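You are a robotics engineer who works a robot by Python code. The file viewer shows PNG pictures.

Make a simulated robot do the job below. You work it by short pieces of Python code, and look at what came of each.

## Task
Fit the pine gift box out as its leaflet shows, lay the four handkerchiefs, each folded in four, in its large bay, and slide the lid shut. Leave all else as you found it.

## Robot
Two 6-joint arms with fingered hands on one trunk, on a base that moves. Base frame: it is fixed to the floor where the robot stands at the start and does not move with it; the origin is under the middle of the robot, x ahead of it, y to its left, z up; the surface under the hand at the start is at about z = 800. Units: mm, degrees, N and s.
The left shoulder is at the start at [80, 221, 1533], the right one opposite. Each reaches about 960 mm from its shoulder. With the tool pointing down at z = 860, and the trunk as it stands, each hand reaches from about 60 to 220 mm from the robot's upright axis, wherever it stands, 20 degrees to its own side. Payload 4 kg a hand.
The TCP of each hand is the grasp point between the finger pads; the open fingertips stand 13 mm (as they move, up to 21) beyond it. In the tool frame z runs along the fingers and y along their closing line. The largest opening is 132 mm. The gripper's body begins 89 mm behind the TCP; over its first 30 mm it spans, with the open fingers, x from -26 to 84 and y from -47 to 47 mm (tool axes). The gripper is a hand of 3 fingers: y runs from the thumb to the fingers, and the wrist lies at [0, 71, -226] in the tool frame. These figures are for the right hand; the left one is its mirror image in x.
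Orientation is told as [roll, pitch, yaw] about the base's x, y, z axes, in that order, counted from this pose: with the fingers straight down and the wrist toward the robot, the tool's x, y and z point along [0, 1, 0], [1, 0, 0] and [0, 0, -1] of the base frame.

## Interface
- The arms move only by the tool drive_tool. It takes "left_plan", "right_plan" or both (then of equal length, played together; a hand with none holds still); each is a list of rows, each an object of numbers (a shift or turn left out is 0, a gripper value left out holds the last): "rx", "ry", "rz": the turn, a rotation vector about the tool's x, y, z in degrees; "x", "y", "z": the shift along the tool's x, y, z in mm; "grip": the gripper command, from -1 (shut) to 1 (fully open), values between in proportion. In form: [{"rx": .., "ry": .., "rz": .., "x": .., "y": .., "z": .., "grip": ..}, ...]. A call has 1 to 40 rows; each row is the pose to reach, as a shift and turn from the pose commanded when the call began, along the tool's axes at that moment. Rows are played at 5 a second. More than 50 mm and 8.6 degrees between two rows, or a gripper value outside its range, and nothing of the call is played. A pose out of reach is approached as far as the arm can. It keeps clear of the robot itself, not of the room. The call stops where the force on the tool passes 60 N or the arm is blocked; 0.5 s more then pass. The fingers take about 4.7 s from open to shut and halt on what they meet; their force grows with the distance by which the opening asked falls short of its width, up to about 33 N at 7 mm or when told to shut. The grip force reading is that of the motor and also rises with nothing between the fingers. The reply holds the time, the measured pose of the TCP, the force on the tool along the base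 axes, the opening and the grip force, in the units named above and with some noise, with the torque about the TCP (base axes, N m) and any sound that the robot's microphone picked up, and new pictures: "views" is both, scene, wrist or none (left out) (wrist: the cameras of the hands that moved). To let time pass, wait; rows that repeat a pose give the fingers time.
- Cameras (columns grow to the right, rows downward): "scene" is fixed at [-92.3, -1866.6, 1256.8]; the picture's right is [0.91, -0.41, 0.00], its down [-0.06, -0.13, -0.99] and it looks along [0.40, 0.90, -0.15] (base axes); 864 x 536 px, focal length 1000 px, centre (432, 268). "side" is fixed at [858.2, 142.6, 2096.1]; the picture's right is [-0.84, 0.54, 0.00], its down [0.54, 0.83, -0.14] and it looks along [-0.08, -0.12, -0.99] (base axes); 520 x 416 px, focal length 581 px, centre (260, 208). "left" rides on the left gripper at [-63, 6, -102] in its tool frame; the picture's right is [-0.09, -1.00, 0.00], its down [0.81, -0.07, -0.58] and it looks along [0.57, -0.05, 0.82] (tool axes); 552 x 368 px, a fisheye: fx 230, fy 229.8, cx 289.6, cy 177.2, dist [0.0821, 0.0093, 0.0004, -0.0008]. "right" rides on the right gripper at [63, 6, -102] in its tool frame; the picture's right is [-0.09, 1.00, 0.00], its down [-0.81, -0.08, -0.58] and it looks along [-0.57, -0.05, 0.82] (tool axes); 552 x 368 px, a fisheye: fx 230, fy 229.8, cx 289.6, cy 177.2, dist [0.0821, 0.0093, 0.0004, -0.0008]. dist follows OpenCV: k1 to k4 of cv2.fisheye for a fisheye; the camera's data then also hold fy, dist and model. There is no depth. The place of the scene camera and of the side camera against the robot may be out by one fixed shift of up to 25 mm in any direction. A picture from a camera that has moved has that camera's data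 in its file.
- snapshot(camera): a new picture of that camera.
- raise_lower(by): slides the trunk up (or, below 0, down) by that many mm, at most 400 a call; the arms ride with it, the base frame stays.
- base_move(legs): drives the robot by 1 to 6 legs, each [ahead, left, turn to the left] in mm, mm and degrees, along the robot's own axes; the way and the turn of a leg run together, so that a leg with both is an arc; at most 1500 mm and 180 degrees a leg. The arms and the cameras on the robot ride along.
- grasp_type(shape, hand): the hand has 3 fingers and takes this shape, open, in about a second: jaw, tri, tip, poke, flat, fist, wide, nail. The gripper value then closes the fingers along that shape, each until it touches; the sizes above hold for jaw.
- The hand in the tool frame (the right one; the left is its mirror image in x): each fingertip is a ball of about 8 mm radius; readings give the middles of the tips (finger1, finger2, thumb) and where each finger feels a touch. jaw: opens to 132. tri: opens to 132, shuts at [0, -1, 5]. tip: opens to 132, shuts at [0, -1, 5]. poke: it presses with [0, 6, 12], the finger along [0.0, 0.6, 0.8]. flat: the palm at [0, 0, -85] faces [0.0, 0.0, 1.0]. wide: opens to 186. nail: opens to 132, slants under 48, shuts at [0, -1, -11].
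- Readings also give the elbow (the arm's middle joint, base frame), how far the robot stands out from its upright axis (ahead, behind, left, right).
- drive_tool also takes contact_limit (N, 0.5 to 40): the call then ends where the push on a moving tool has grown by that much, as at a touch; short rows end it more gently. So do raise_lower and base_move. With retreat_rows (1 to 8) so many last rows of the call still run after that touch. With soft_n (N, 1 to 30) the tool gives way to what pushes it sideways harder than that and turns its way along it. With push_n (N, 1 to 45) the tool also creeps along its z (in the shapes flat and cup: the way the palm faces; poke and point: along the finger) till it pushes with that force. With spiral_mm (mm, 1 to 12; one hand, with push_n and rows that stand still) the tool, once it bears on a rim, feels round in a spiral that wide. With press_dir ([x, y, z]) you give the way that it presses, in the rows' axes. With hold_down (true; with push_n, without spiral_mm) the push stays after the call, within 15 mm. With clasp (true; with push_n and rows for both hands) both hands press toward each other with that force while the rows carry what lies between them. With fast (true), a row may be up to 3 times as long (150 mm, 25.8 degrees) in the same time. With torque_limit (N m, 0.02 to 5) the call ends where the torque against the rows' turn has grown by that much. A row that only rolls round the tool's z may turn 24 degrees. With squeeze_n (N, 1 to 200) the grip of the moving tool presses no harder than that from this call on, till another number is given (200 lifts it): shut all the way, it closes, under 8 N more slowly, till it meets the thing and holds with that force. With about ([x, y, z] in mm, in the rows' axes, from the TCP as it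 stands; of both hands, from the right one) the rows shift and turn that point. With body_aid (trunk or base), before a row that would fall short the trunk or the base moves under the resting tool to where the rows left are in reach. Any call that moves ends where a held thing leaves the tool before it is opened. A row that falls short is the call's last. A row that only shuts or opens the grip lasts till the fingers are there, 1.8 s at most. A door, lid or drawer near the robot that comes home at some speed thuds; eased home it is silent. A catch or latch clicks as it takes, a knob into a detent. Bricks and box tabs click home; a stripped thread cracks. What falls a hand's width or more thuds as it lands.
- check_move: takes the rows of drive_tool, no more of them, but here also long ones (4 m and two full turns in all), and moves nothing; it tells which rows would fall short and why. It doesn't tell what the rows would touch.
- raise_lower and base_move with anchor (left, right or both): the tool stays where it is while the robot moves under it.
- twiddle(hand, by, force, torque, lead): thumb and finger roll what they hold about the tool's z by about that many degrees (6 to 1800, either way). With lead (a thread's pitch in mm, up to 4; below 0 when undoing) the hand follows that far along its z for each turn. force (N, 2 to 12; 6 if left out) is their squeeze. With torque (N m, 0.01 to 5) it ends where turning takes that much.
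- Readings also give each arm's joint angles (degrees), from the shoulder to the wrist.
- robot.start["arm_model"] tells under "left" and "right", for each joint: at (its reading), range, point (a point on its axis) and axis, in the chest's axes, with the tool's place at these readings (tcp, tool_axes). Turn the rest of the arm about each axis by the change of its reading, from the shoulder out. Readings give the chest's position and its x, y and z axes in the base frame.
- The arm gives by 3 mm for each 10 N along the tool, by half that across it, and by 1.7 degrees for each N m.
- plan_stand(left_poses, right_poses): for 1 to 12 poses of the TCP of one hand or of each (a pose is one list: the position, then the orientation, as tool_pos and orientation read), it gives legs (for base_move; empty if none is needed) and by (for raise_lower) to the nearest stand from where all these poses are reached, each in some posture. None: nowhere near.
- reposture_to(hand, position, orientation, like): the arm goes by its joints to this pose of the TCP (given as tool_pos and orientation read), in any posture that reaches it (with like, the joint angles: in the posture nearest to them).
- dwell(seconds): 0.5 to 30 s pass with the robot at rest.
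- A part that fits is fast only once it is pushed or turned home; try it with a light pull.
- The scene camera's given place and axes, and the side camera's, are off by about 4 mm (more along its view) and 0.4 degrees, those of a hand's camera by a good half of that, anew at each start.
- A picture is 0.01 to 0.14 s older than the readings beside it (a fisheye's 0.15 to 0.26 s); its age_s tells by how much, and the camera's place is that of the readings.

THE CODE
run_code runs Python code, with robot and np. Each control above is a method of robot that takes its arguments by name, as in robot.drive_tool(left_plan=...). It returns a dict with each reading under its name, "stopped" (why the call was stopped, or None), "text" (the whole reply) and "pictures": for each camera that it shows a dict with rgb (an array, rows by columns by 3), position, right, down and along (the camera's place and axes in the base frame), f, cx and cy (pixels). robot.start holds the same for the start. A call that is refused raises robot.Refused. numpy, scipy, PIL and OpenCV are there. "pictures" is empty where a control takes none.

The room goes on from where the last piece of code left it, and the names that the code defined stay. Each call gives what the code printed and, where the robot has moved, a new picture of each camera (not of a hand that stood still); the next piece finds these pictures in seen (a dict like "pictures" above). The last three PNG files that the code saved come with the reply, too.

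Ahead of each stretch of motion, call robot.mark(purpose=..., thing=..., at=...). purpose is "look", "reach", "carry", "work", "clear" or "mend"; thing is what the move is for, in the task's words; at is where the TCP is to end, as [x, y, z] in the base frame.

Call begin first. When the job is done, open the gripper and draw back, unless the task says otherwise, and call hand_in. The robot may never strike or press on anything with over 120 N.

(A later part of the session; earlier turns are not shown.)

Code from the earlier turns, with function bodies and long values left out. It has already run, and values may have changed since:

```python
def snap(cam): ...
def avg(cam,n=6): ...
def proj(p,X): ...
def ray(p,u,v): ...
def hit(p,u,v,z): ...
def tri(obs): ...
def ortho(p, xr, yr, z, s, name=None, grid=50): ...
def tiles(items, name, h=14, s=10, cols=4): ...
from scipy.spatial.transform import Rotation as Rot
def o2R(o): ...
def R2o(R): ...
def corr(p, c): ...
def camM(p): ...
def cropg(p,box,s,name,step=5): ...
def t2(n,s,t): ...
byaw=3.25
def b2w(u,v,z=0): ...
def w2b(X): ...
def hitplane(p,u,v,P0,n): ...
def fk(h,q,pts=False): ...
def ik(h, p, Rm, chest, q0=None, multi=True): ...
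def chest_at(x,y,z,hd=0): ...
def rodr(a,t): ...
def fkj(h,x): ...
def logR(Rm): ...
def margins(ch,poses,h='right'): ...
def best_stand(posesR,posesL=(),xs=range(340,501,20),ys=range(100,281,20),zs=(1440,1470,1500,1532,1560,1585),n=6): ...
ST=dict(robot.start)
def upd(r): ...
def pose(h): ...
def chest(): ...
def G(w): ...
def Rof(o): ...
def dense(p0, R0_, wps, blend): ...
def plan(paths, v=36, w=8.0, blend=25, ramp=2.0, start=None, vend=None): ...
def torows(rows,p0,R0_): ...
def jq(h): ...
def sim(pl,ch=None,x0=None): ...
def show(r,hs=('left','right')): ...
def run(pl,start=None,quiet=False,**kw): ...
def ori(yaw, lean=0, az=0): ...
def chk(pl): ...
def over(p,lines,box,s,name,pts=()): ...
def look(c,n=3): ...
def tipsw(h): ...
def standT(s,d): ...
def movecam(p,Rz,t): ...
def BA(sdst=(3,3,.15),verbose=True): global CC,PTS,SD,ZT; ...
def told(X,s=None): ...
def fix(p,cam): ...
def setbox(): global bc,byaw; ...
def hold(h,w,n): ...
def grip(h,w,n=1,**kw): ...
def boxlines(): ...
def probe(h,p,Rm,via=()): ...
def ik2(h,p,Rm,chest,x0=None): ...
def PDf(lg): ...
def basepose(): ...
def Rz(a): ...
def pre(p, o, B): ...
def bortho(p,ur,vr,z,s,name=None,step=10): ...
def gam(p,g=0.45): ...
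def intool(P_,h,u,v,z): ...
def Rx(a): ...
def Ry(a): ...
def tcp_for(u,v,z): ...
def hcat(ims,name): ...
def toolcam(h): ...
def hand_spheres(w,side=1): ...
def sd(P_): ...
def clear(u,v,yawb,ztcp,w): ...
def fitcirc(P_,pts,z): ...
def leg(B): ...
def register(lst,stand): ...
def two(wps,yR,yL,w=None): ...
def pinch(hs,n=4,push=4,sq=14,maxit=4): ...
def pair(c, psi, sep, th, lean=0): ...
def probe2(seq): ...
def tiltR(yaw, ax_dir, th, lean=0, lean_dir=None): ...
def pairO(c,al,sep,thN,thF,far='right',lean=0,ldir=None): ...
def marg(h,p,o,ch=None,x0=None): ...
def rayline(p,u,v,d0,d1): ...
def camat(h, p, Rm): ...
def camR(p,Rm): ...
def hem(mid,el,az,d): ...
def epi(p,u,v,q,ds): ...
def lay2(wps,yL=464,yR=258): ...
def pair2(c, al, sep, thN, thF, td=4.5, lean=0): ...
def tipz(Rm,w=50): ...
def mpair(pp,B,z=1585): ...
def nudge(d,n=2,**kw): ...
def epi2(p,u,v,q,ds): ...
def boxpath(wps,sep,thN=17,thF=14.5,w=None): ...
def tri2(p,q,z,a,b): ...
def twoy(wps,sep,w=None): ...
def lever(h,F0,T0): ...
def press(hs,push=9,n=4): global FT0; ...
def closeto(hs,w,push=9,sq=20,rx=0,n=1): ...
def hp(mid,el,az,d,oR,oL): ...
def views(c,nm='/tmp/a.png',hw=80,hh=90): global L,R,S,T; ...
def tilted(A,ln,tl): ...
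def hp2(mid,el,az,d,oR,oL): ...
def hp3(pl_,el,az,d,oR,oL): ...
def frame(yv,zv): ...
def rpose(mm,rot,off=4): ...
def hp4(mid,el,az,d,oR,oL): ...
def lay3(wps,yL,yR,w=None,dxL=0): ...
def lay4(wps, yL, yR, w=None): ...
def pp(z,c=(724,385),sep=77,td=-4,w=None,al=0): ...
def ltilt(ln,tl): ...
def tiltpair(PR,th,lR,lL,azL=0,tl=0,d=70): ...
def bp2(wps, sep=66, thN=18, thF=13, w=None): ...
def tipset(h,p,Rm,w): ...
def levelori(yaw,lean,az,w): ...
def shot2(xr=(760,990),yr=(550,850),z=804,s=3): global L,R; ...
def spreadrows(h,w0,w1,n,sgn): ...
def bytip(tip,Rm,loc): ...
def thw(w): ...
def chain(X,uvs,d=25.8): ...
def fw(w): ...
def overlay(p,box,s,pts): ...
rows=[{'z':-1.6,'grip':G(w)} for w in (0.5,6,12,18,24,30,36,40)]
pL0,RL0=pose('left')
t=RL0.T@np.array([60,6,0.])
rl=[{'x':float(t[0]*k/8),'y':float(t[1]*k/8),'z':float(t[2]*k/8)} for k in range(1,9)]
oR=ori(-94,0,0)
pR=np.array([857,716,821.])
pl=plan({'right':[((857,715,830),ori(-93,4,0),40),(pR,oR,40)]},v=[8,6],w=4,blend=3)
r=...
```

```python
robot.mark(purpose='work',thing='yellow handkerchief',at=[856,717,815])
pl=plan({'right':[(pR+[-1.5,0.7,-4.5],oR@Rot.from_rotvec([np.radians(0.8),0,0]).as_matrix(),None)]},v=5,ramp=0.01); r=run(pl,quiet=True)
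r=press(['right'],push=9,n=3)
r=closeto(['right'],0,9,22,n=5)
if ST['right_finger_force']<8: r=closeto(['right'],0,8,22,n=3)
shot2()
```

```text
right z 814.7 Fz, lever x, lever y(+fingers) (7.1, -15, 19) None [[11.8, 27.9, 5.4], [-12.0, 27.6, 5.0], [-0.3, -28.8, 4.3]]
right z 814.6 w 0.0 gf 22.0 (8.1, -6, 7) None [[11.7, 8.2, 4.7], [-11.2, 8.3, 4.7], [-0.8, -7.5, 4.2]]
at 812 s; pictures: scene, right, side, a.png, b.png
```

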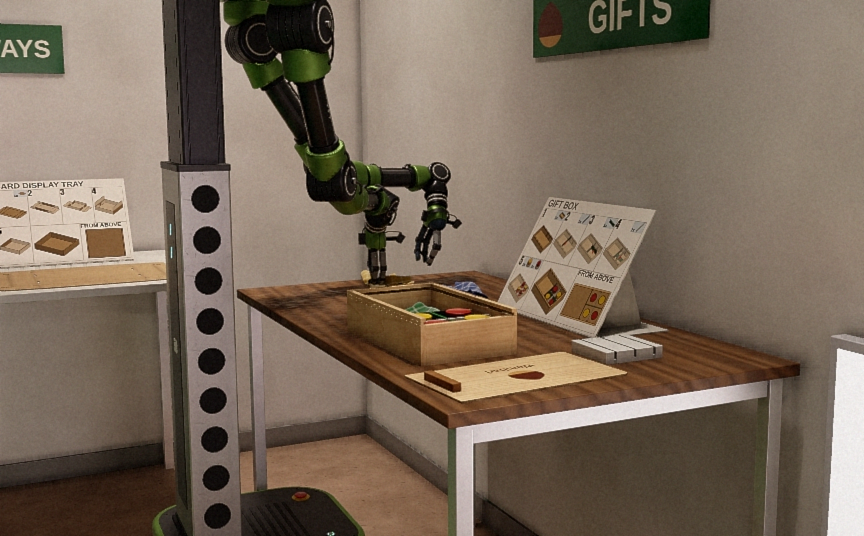

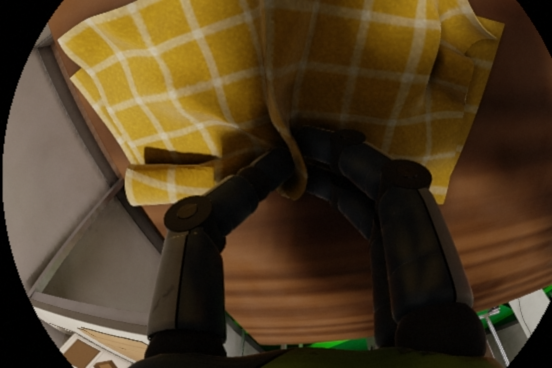

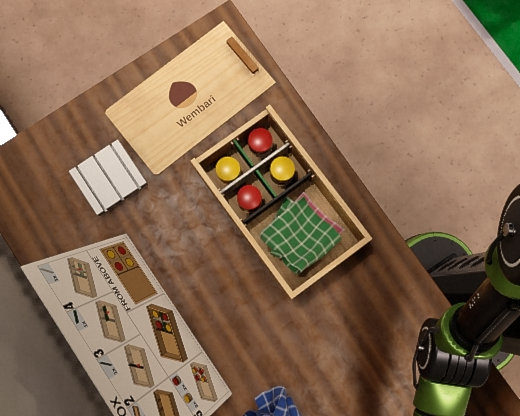

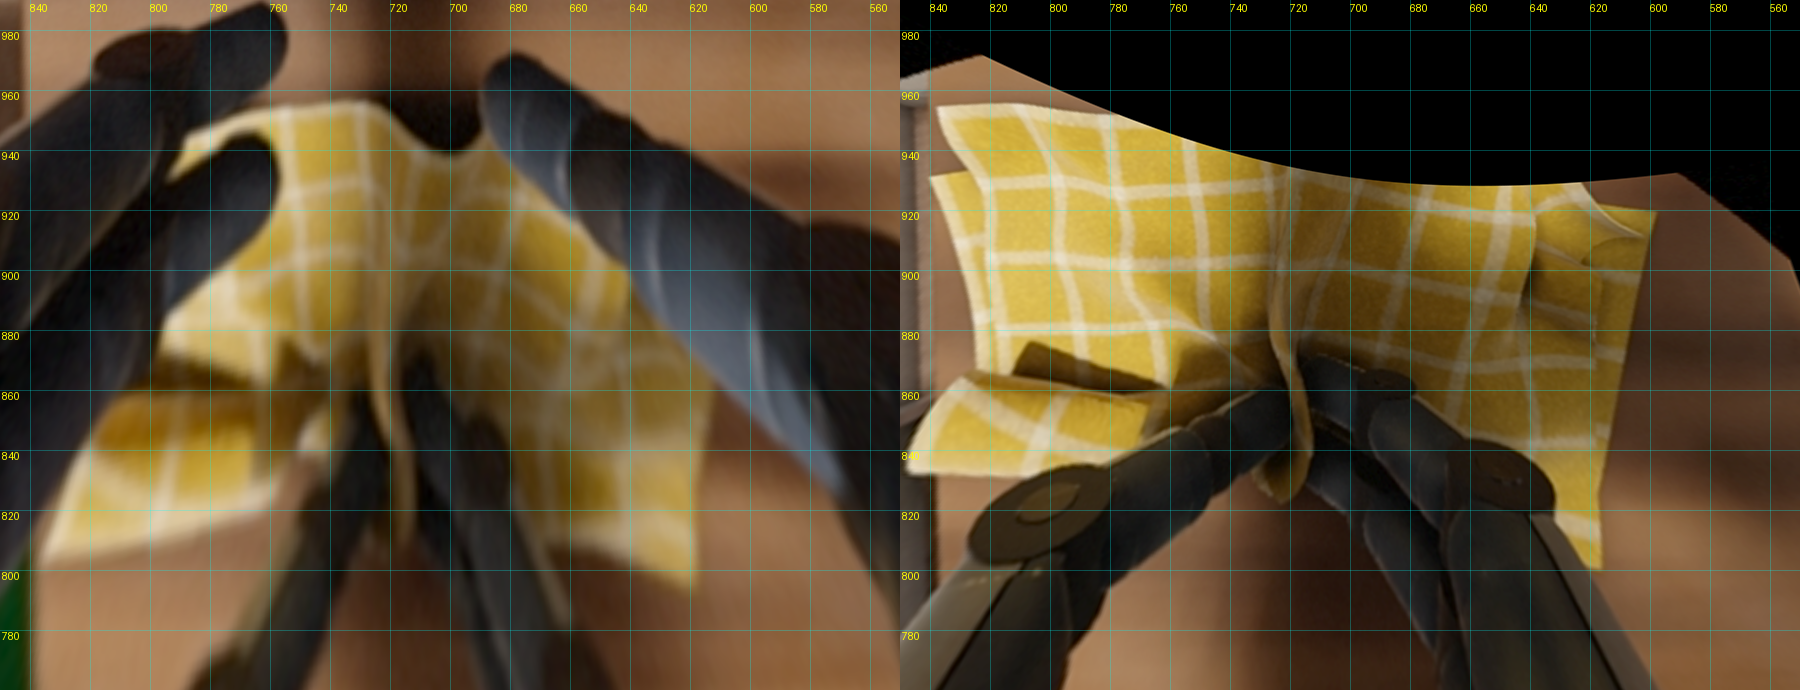

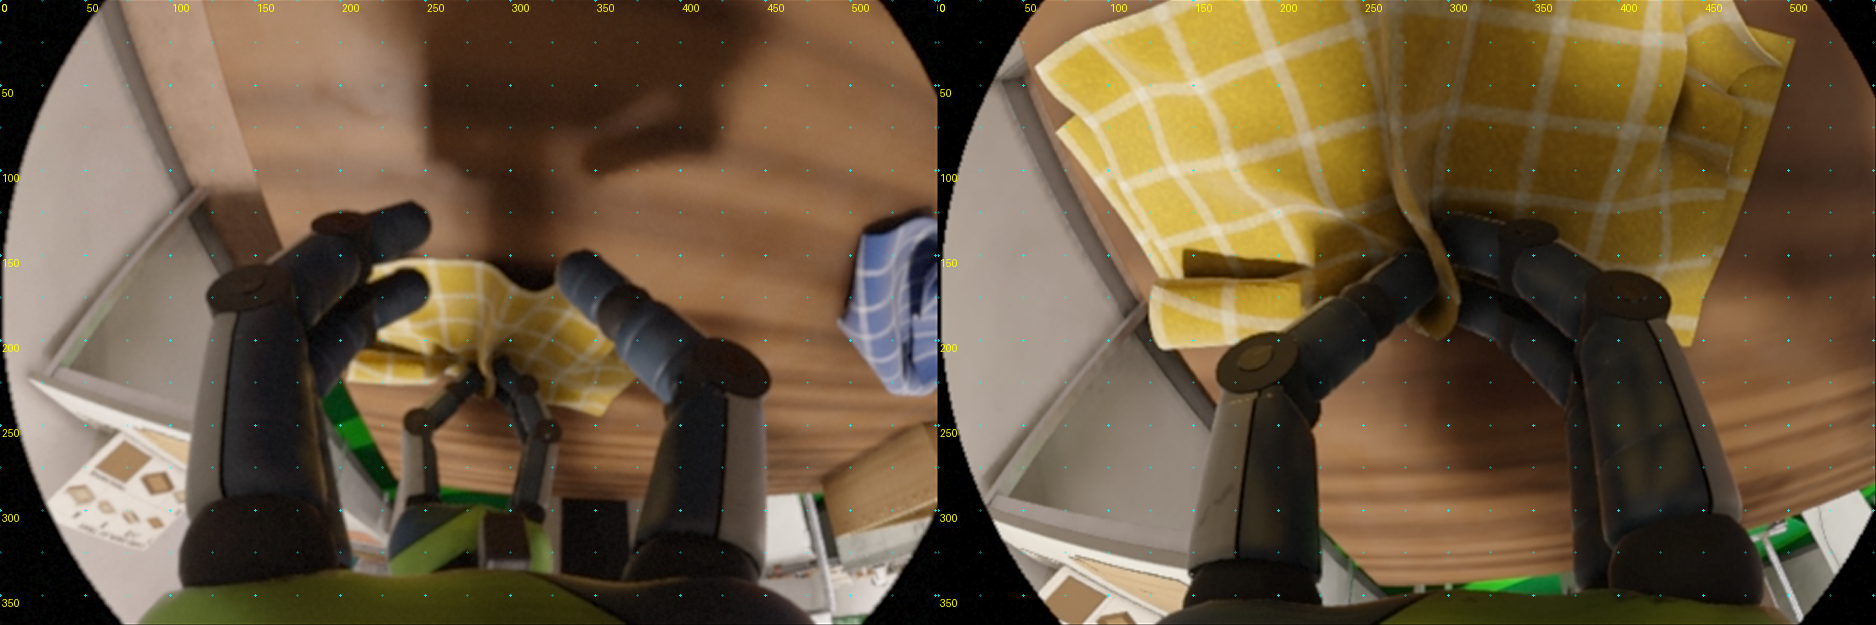

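```python
robot.mark(purpose='work',thing='yellow handkerchief',at=[860,716,890])
pl=plan({'right':[((858,716.5,832),ori(-92,15,0),None)]},v=6,w=4,ramp=1); r=run(pl,quiet=True)
r=upd(robot.raise_lower(by=60)); show(r); print(chest()[0],ST['right_fingertips']); shot2()
S=look('scene'); c1=np.ravel(proj(S,np.array([890,715,850.])))
cropg(gam(S,0.7),(c1[0]-45,c1[1]-40,c1[0]+45,c1[1]+30),10,'/tmp/c.png',5)
```

```text
t 814.4 stopped: None
  left [1009.6, 722.0, 924.0] [13.9, -3.8, 88.8] F [-0.8, 0.5, 0.6] T [-0.07, -0.14, 0.02] w 39.7 gf 0.1
  right [857.8, 715.9, 886.9] [14.7, 0.6, -91.9] F [-0.9, -1.2, -1.0] T [0.16, -0.17, -0.01] w 0.0 gf 21.6
   | stops so far: 1
[ 449.   497.2 1519.9] [[12.2, 7.1, 5.2], [-11.2, 8.3, 4.7], [-0.8, -7.5, 4.2]]
at 816 s; pictures: scene, right, left, side, a.png, b.png, c.png
```

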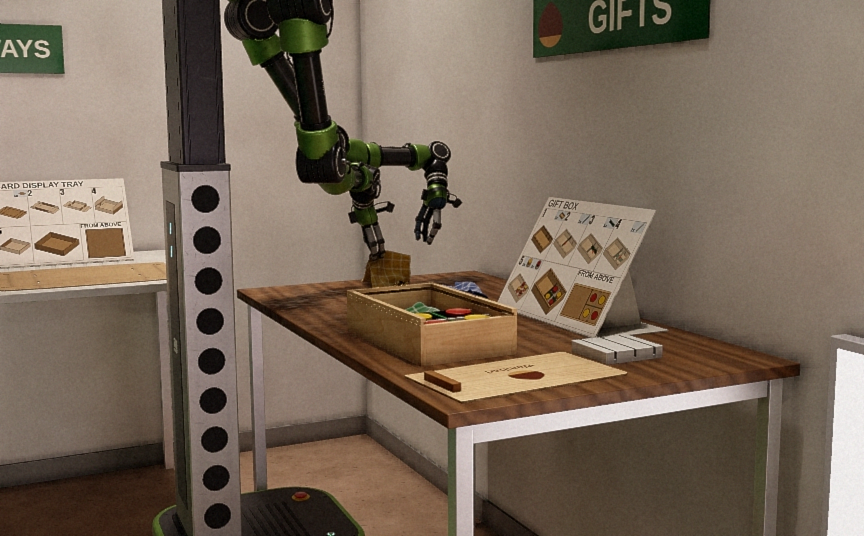

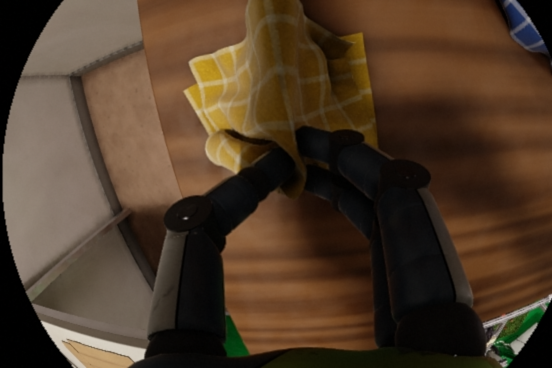

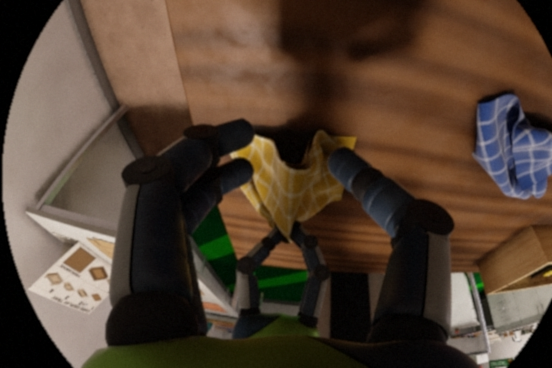

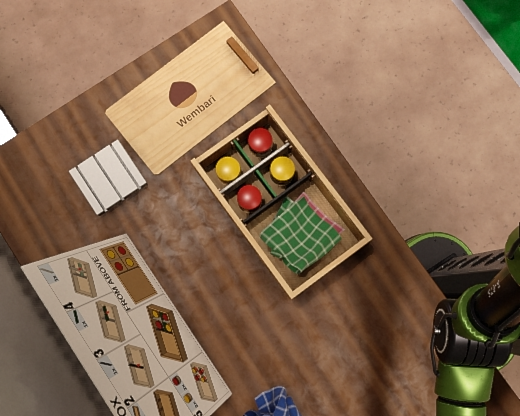

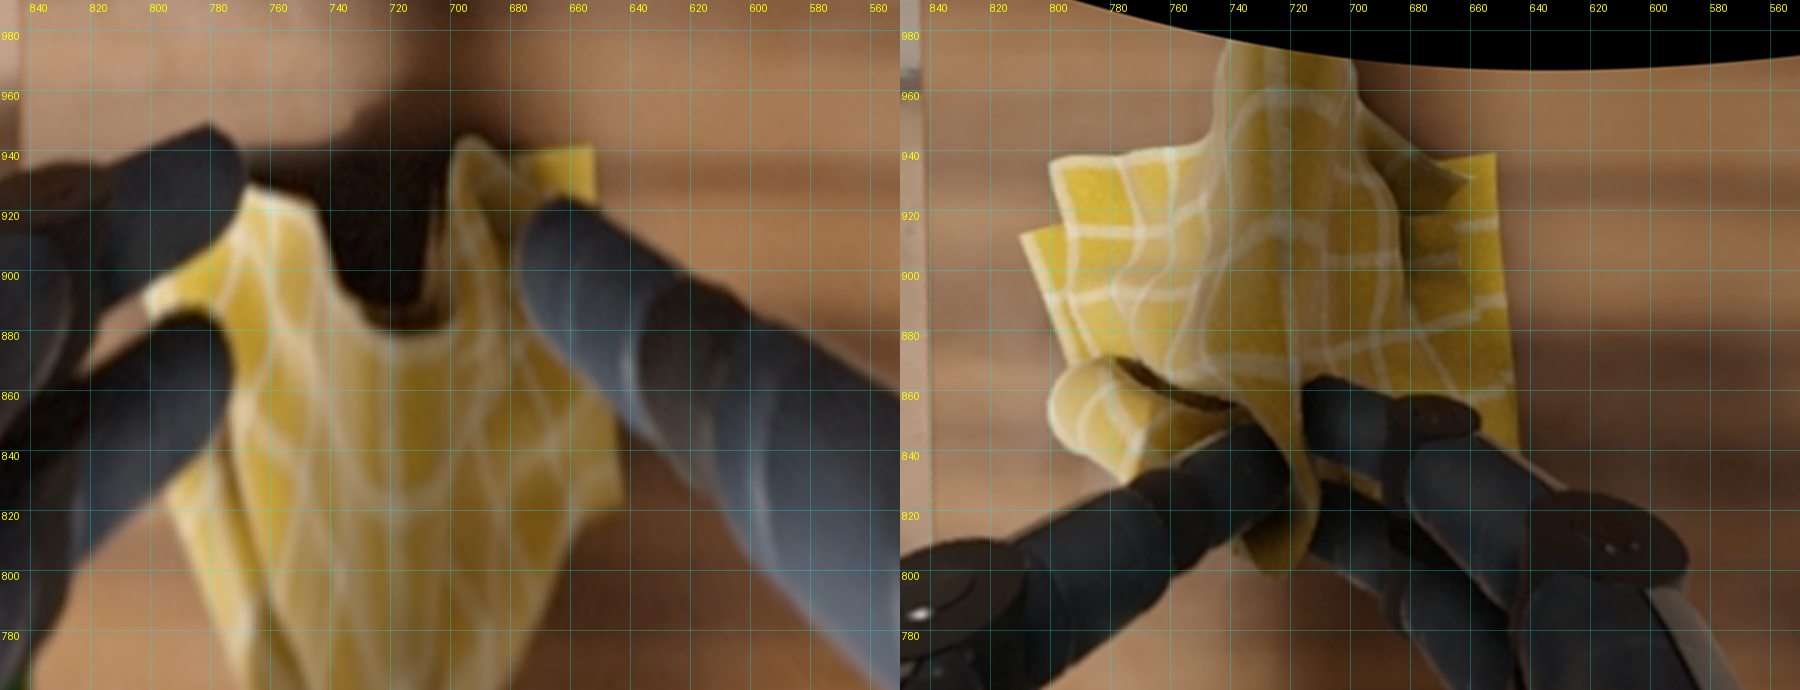

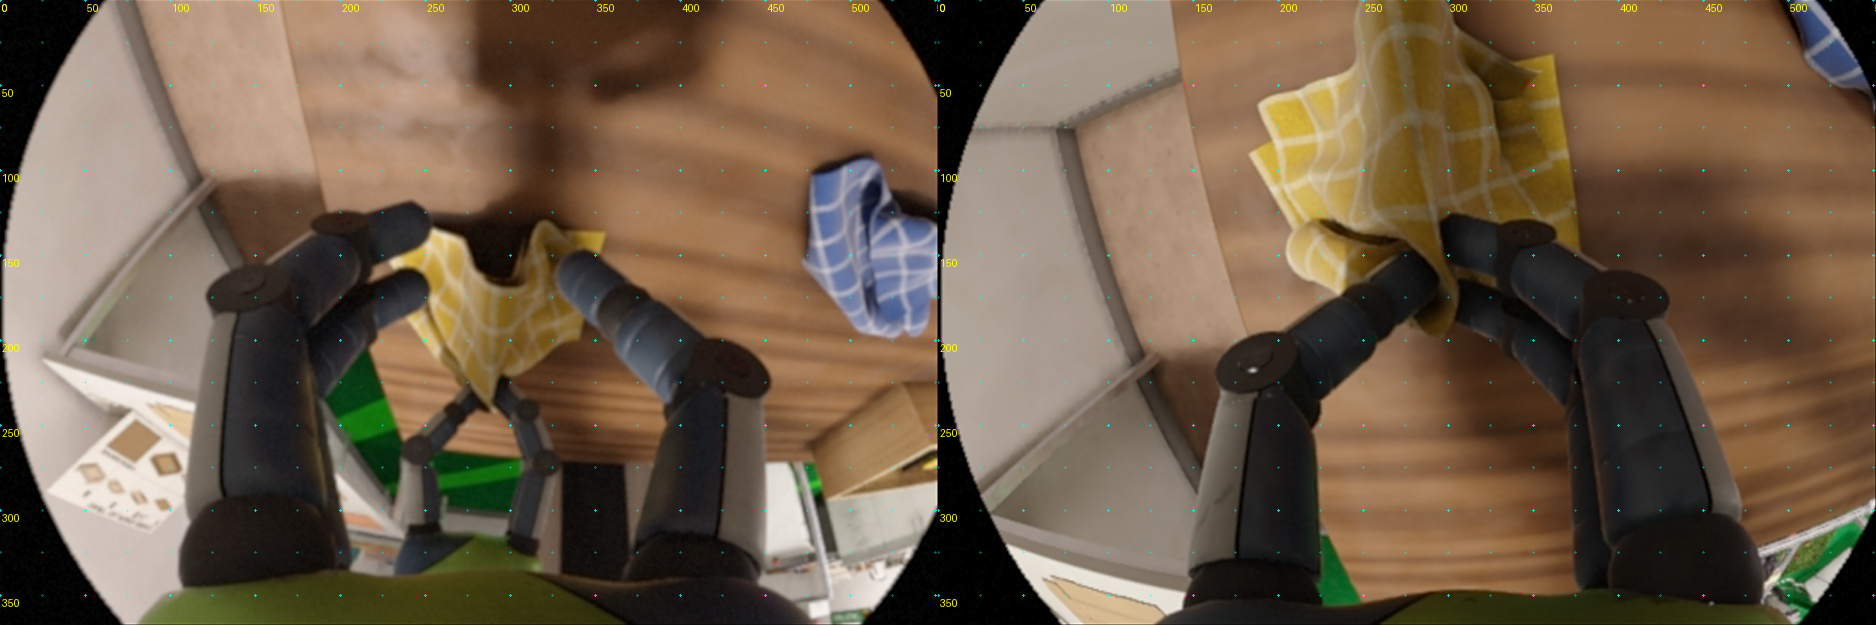

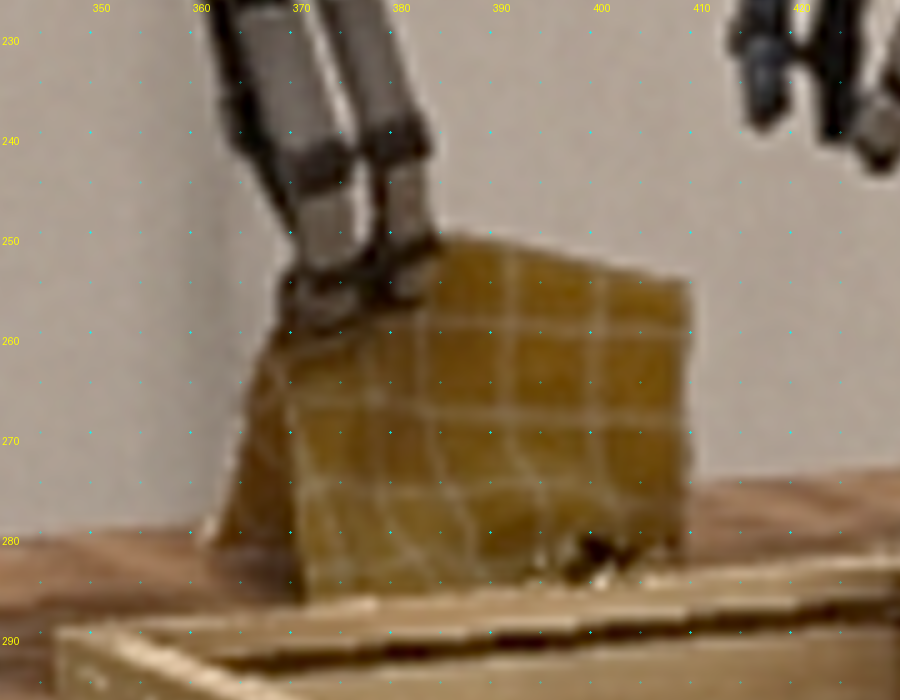

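```python
L=look('left',5);R=look('right',5);S=look('scene',5)
hcat([cropg(gam(L,0.55),(240,115,360,250),7,None,5),cropg(gam(R,0.55),(200,0,350,150),6,None,5)],'/tmp/a.png')
for z in (870,880,890): print(z,hit(L,293,169,z).round(1))
print(tri([(L,294,169),(S,409,254.5)]))
```

```text
870 [946.8 719.2 870. ]
880 [957.3 719.3 880. ]
890 [967.8 719.4 890. ]
(array([960.24, 717.97, 880.8 ]), [array([ 0.8, -1.6]), array([-0.4, -0.3])])
at 816 s; pictures: a.png
```

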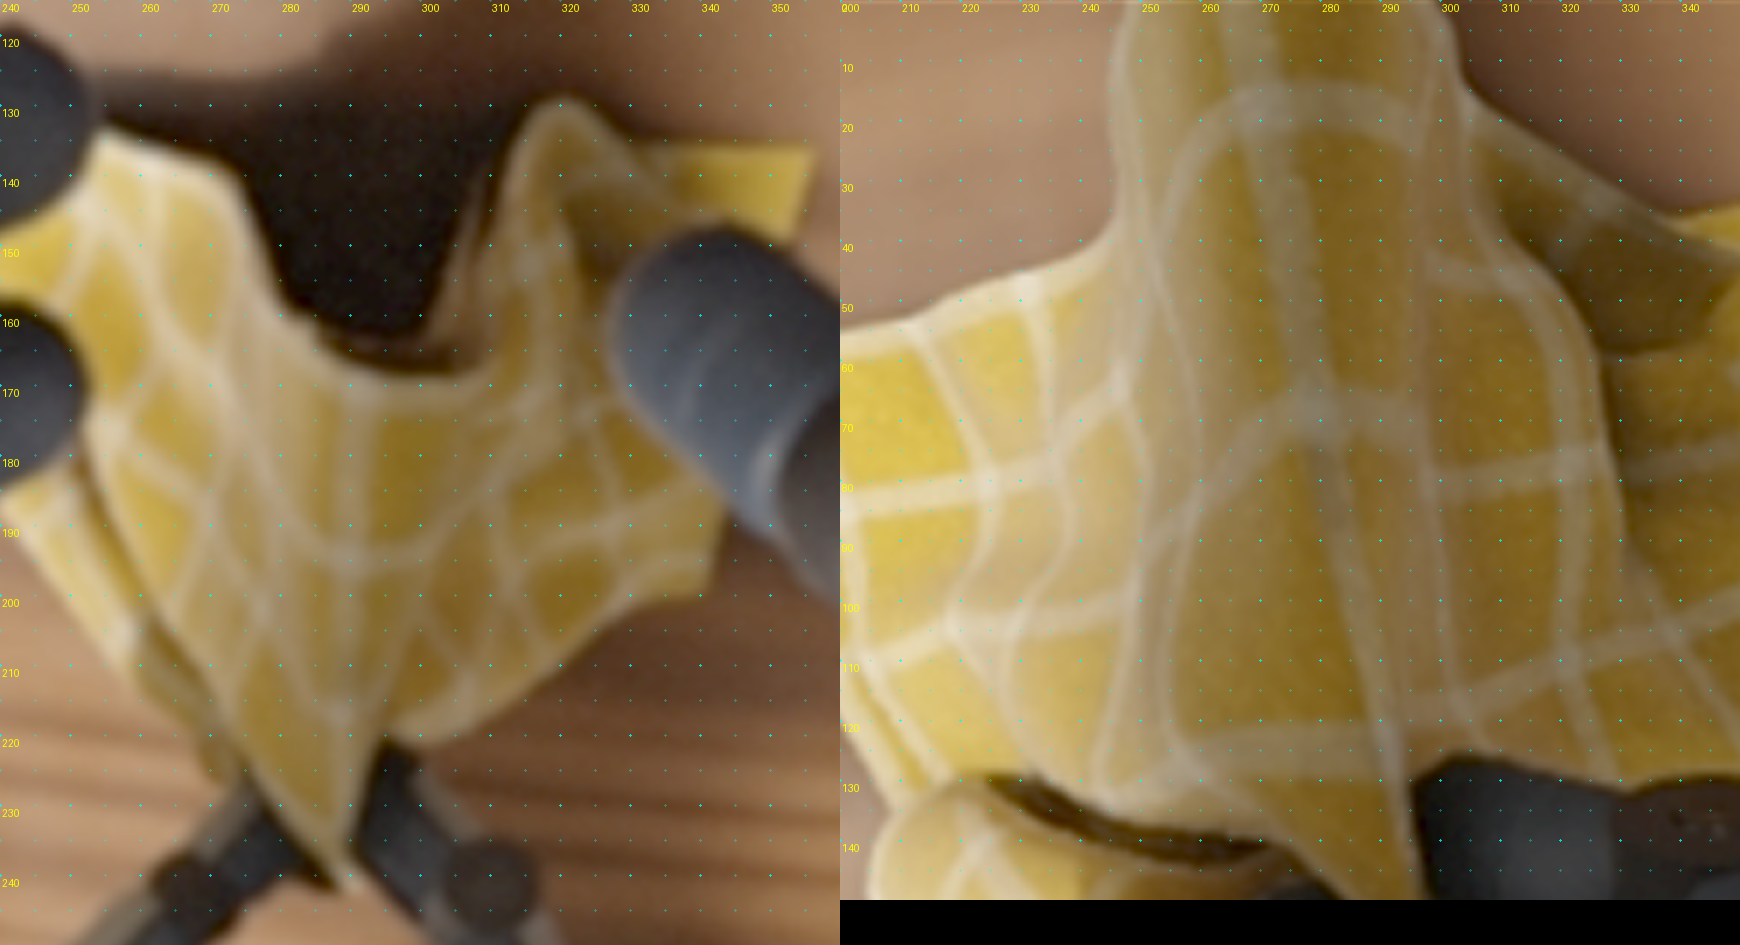

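```python
oL=ori(91,17,181); pL=np.array([929,719,866.])
robot.mark(purpose='reach',thing='yellow handkerchief',at=[929,719,866])
pl=plan({'left':[((962,720,903),oL,48),(pL,oL,48)]},v=[22,12],blend=15)
if chk(pl):
    r=run(pl); print([t.round(1) for t in tipsw('left')]); shot2(z=870)
    S=look('scene'); cropg(gam(S,0.7),(c1[0]-45,c1[1]-70,c1[0]+45,c1[1]+30),9,'/tmp/c.png',5)
```

```text
left 9 rows; margins [10, 10, 9, 9, 10, 10, 11, 11, 12] end [   9.   16.   65.   38. -101.   89.] max dj 2
every row is in reach
t 817.9 stopped: None
  left [928.3, 718.9, 867.4] [17.0, 0.2, 90.9] F [-0.6, 0.7, 0.6] T [-0.08, -0.1, 0.07] w 47.4 gf 0.0
   | left joints allow a turn about the tool's z of: [30.0, -50.0]
   | stops so far: 1
[array([938.2, 749.9, 858.7]), array([914.9, 749.7, 866.2]), array([927.7, 685.5, 863.6])]
at 818 s; pictures: scene, left, side, a.png, b.png, c.png
```

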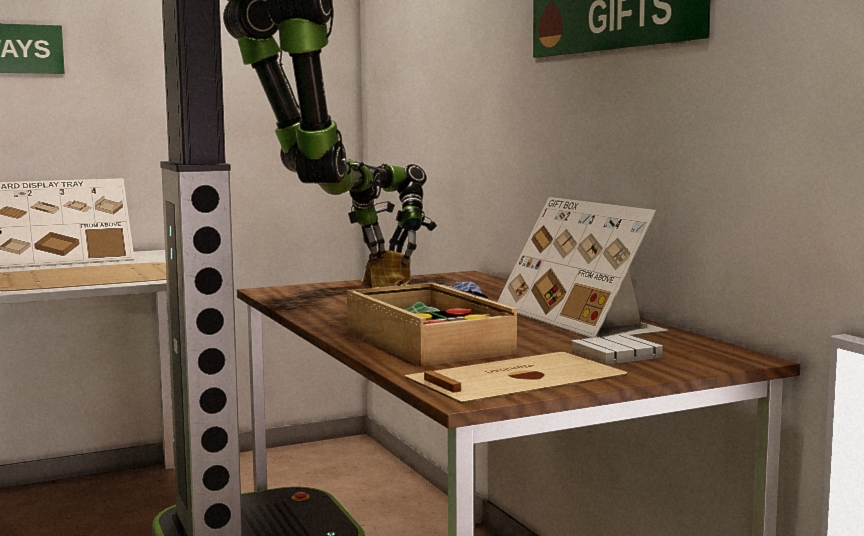

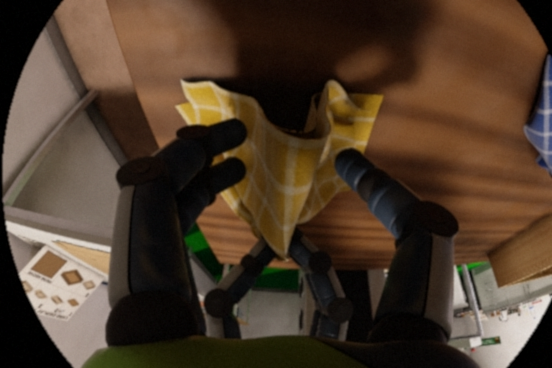

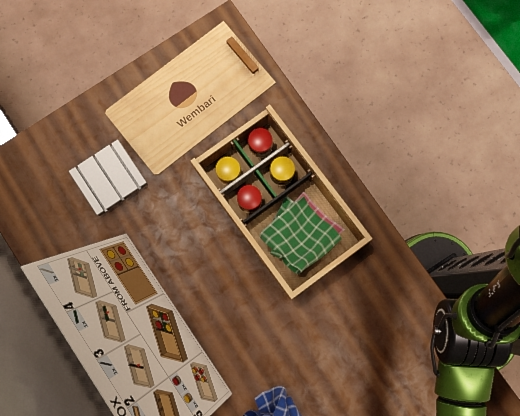

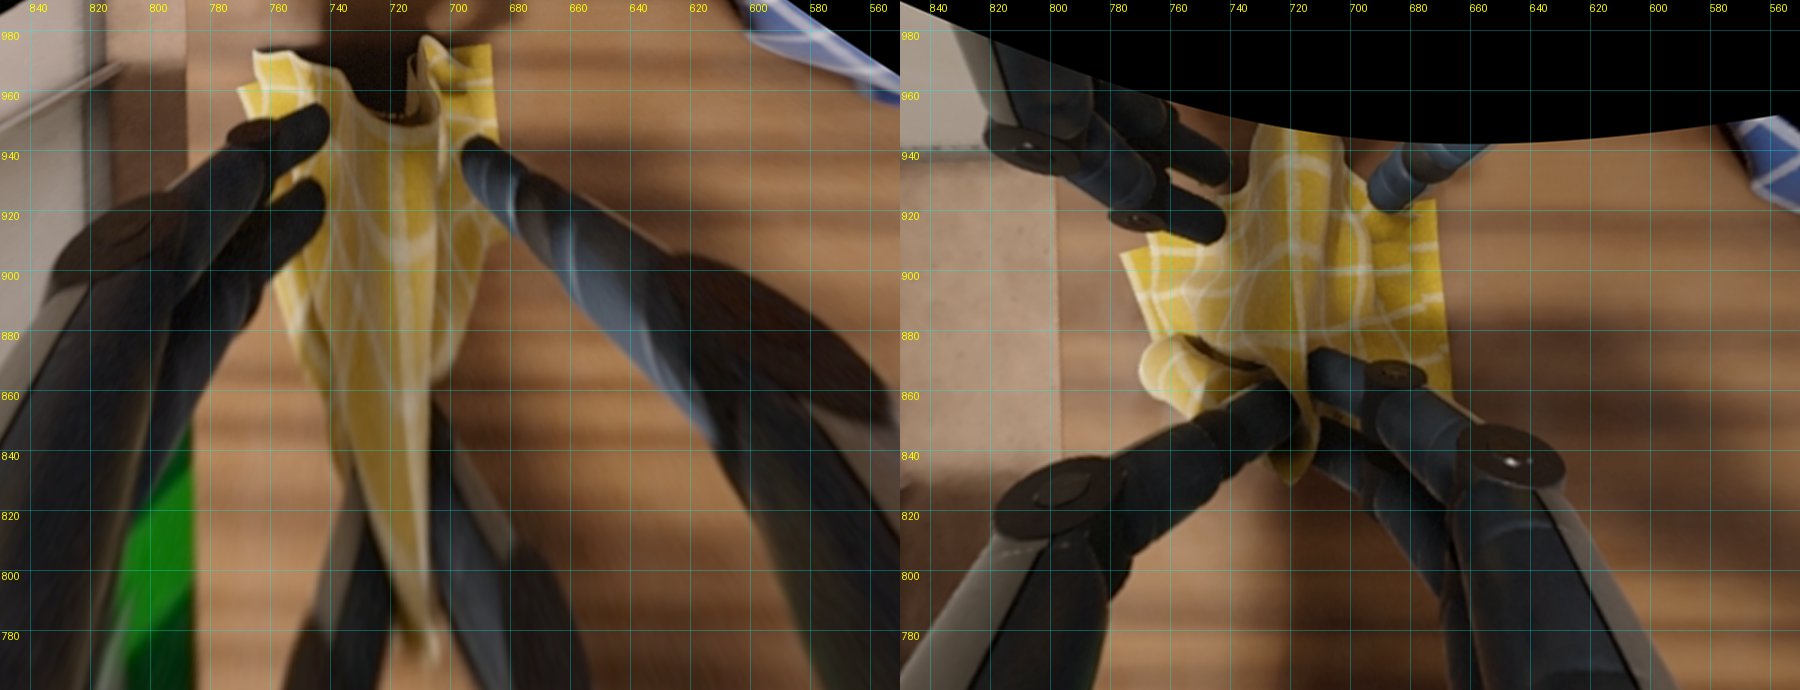

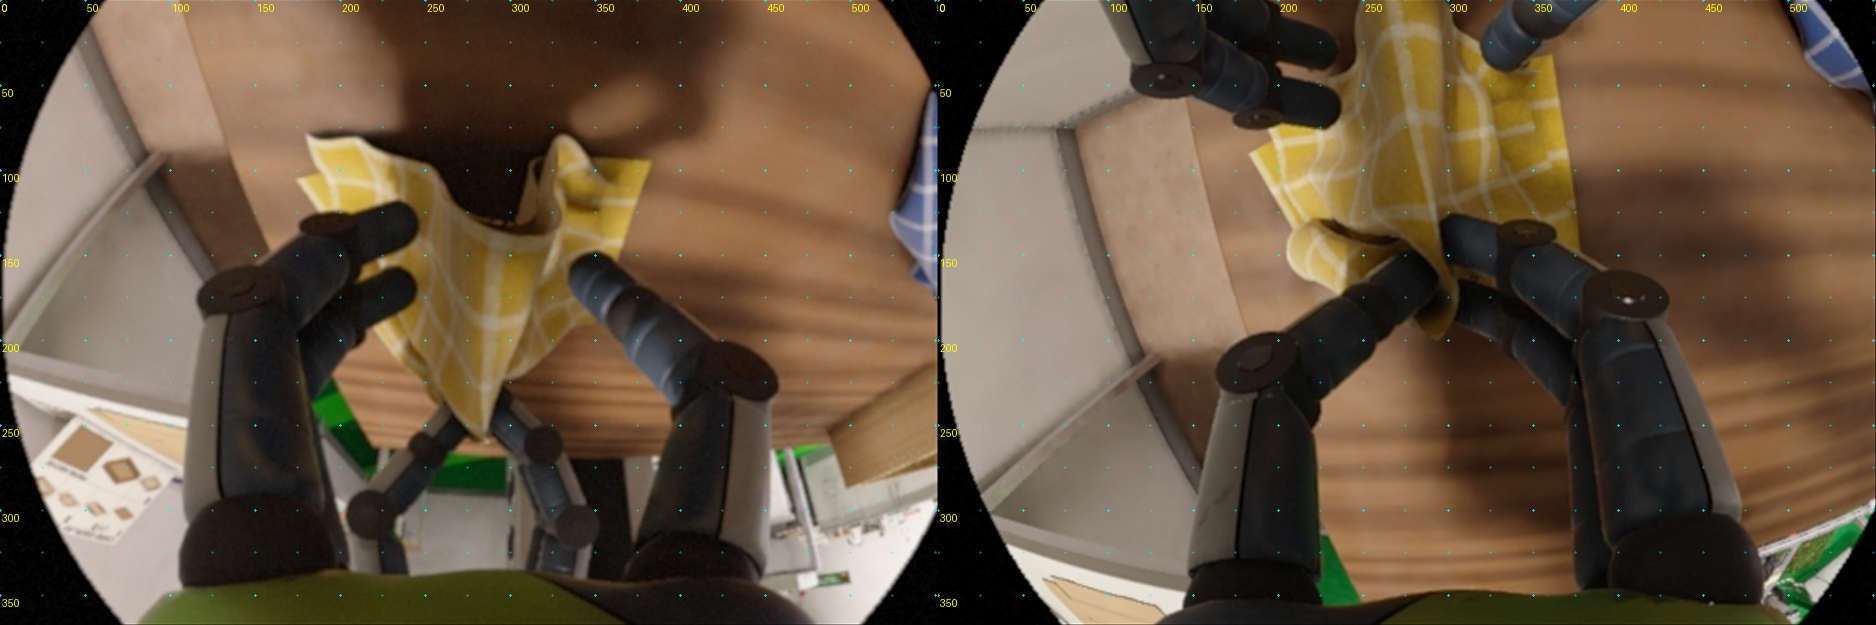

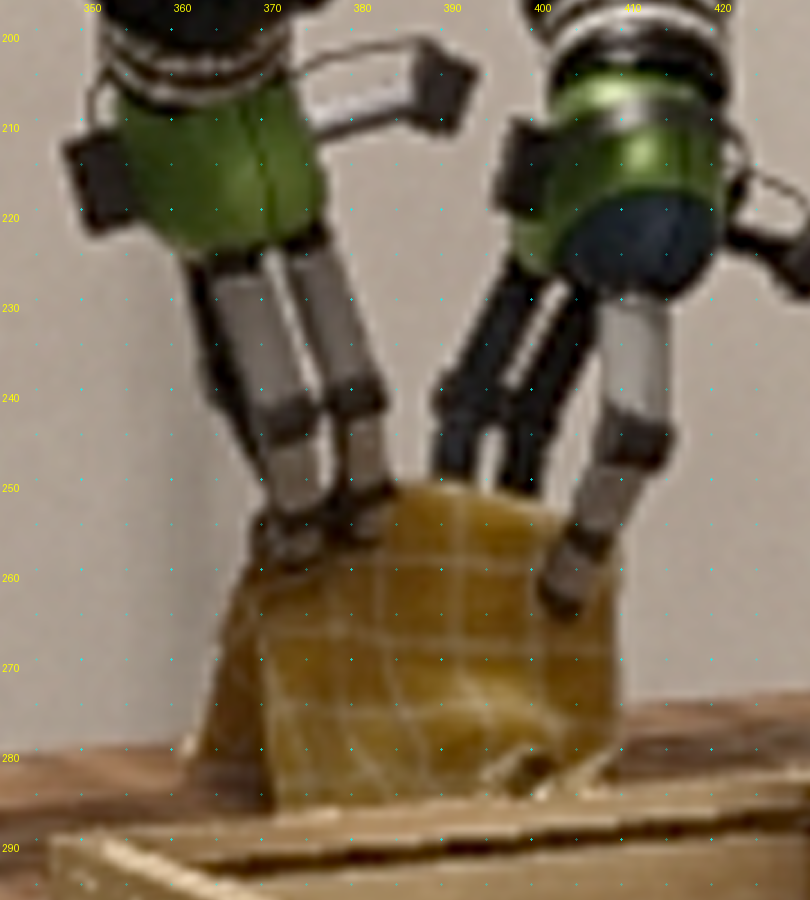

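```python
robot.mark(purpose='work',thing='yellow handkerchief',at=[928,719,867])
r=upd(robot.drive_tool(left_plan=[{'grip':-1}]*2,squeeze_n=22)); show(r)
if ST['left_finger_force']<8: r=upd(robot.drive_tool(left_plan=[{'grip':-1}]*3)); show(r)
print(ST['left_fingertips'],ST['right_fingertips']); shot2(z=870)
# plan of the carry
for B in ((286,-60),(286,-20),(300,20),(286,60),(286,135)):
    ch=chest_at(B[0],B[1],1585,0)
    out=[]
    for u,v,z,ln in ((0,-58,1040,0),(0,-58,978,0),(0,50,936,0),(0,92,912,0),(0,121,872,-12)):
        c=b2w(u,v,z); e=np.array([np.cos(np.radians(byaw)),np.sin(np.radians(byaw)),0]); Rl=Rot.from_rotvec(e*np.radians(-ln)).as_matrix()
        out.append((marg('right',c-e*35+[0,0,10],Rl@ori(-90+byaw,15,byaw),ch),marg('left',c+e*35-[0,0,10],Rl@ori(90+byaw,17,180+byaw),ch)))
    print(B,out)
```

```text
t 820.7 stopped: None
  left [927.9, 718.9, 867.5] [17.0, 0.2, 90.9] F [-2.0, 1.1, 1.1] T [-0.1, -0.12, 0.06] w 0.0 gf 22.0
  right [858.1, 716.0, 887.7] [14.7, 0.6, -91.9] F [0.5, -1.8, -1.5] T [0.23, -0.17, -0.01] w 0.0 gf 22.2
   | left_mean force: [-0.83, 0.77, 0.69]
   | right_mean force: [-0.64, -1.47, -1.08]
   | left joints allow a turn about the tool's z of: [30.0, -50.0]
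   | stops so far: 1
[[-12.5, 4.7, 7.0], [11.7, 4.2, 5.4], [1.0, -10.8, 5.3]] [[12.2, 7.1, 5.2], [-11.2, 8.3, 4.7], [-0.8, -7.5, 4.2]]
(286, -60) [(18, 18), (17, 25), (27, 21), (32, 20), (34, 27)]
(286, -20) [(15, 21), (14, 29), (23, 24), (28, 24), (29, 30)]
(300, 20) [(10, 25), (10, 33), (18, 28), (22, 27), (23, 33)]
(286, 60) [(11, 29), (10, 37), (16, 32), (20, 31), (21, 36)]
(286, 135) [(7, 36), (6, 45), (11, 39), (14, 39), (16, 43)]
at 821 s; pictures: scene, left, side, a.png, b.png
```

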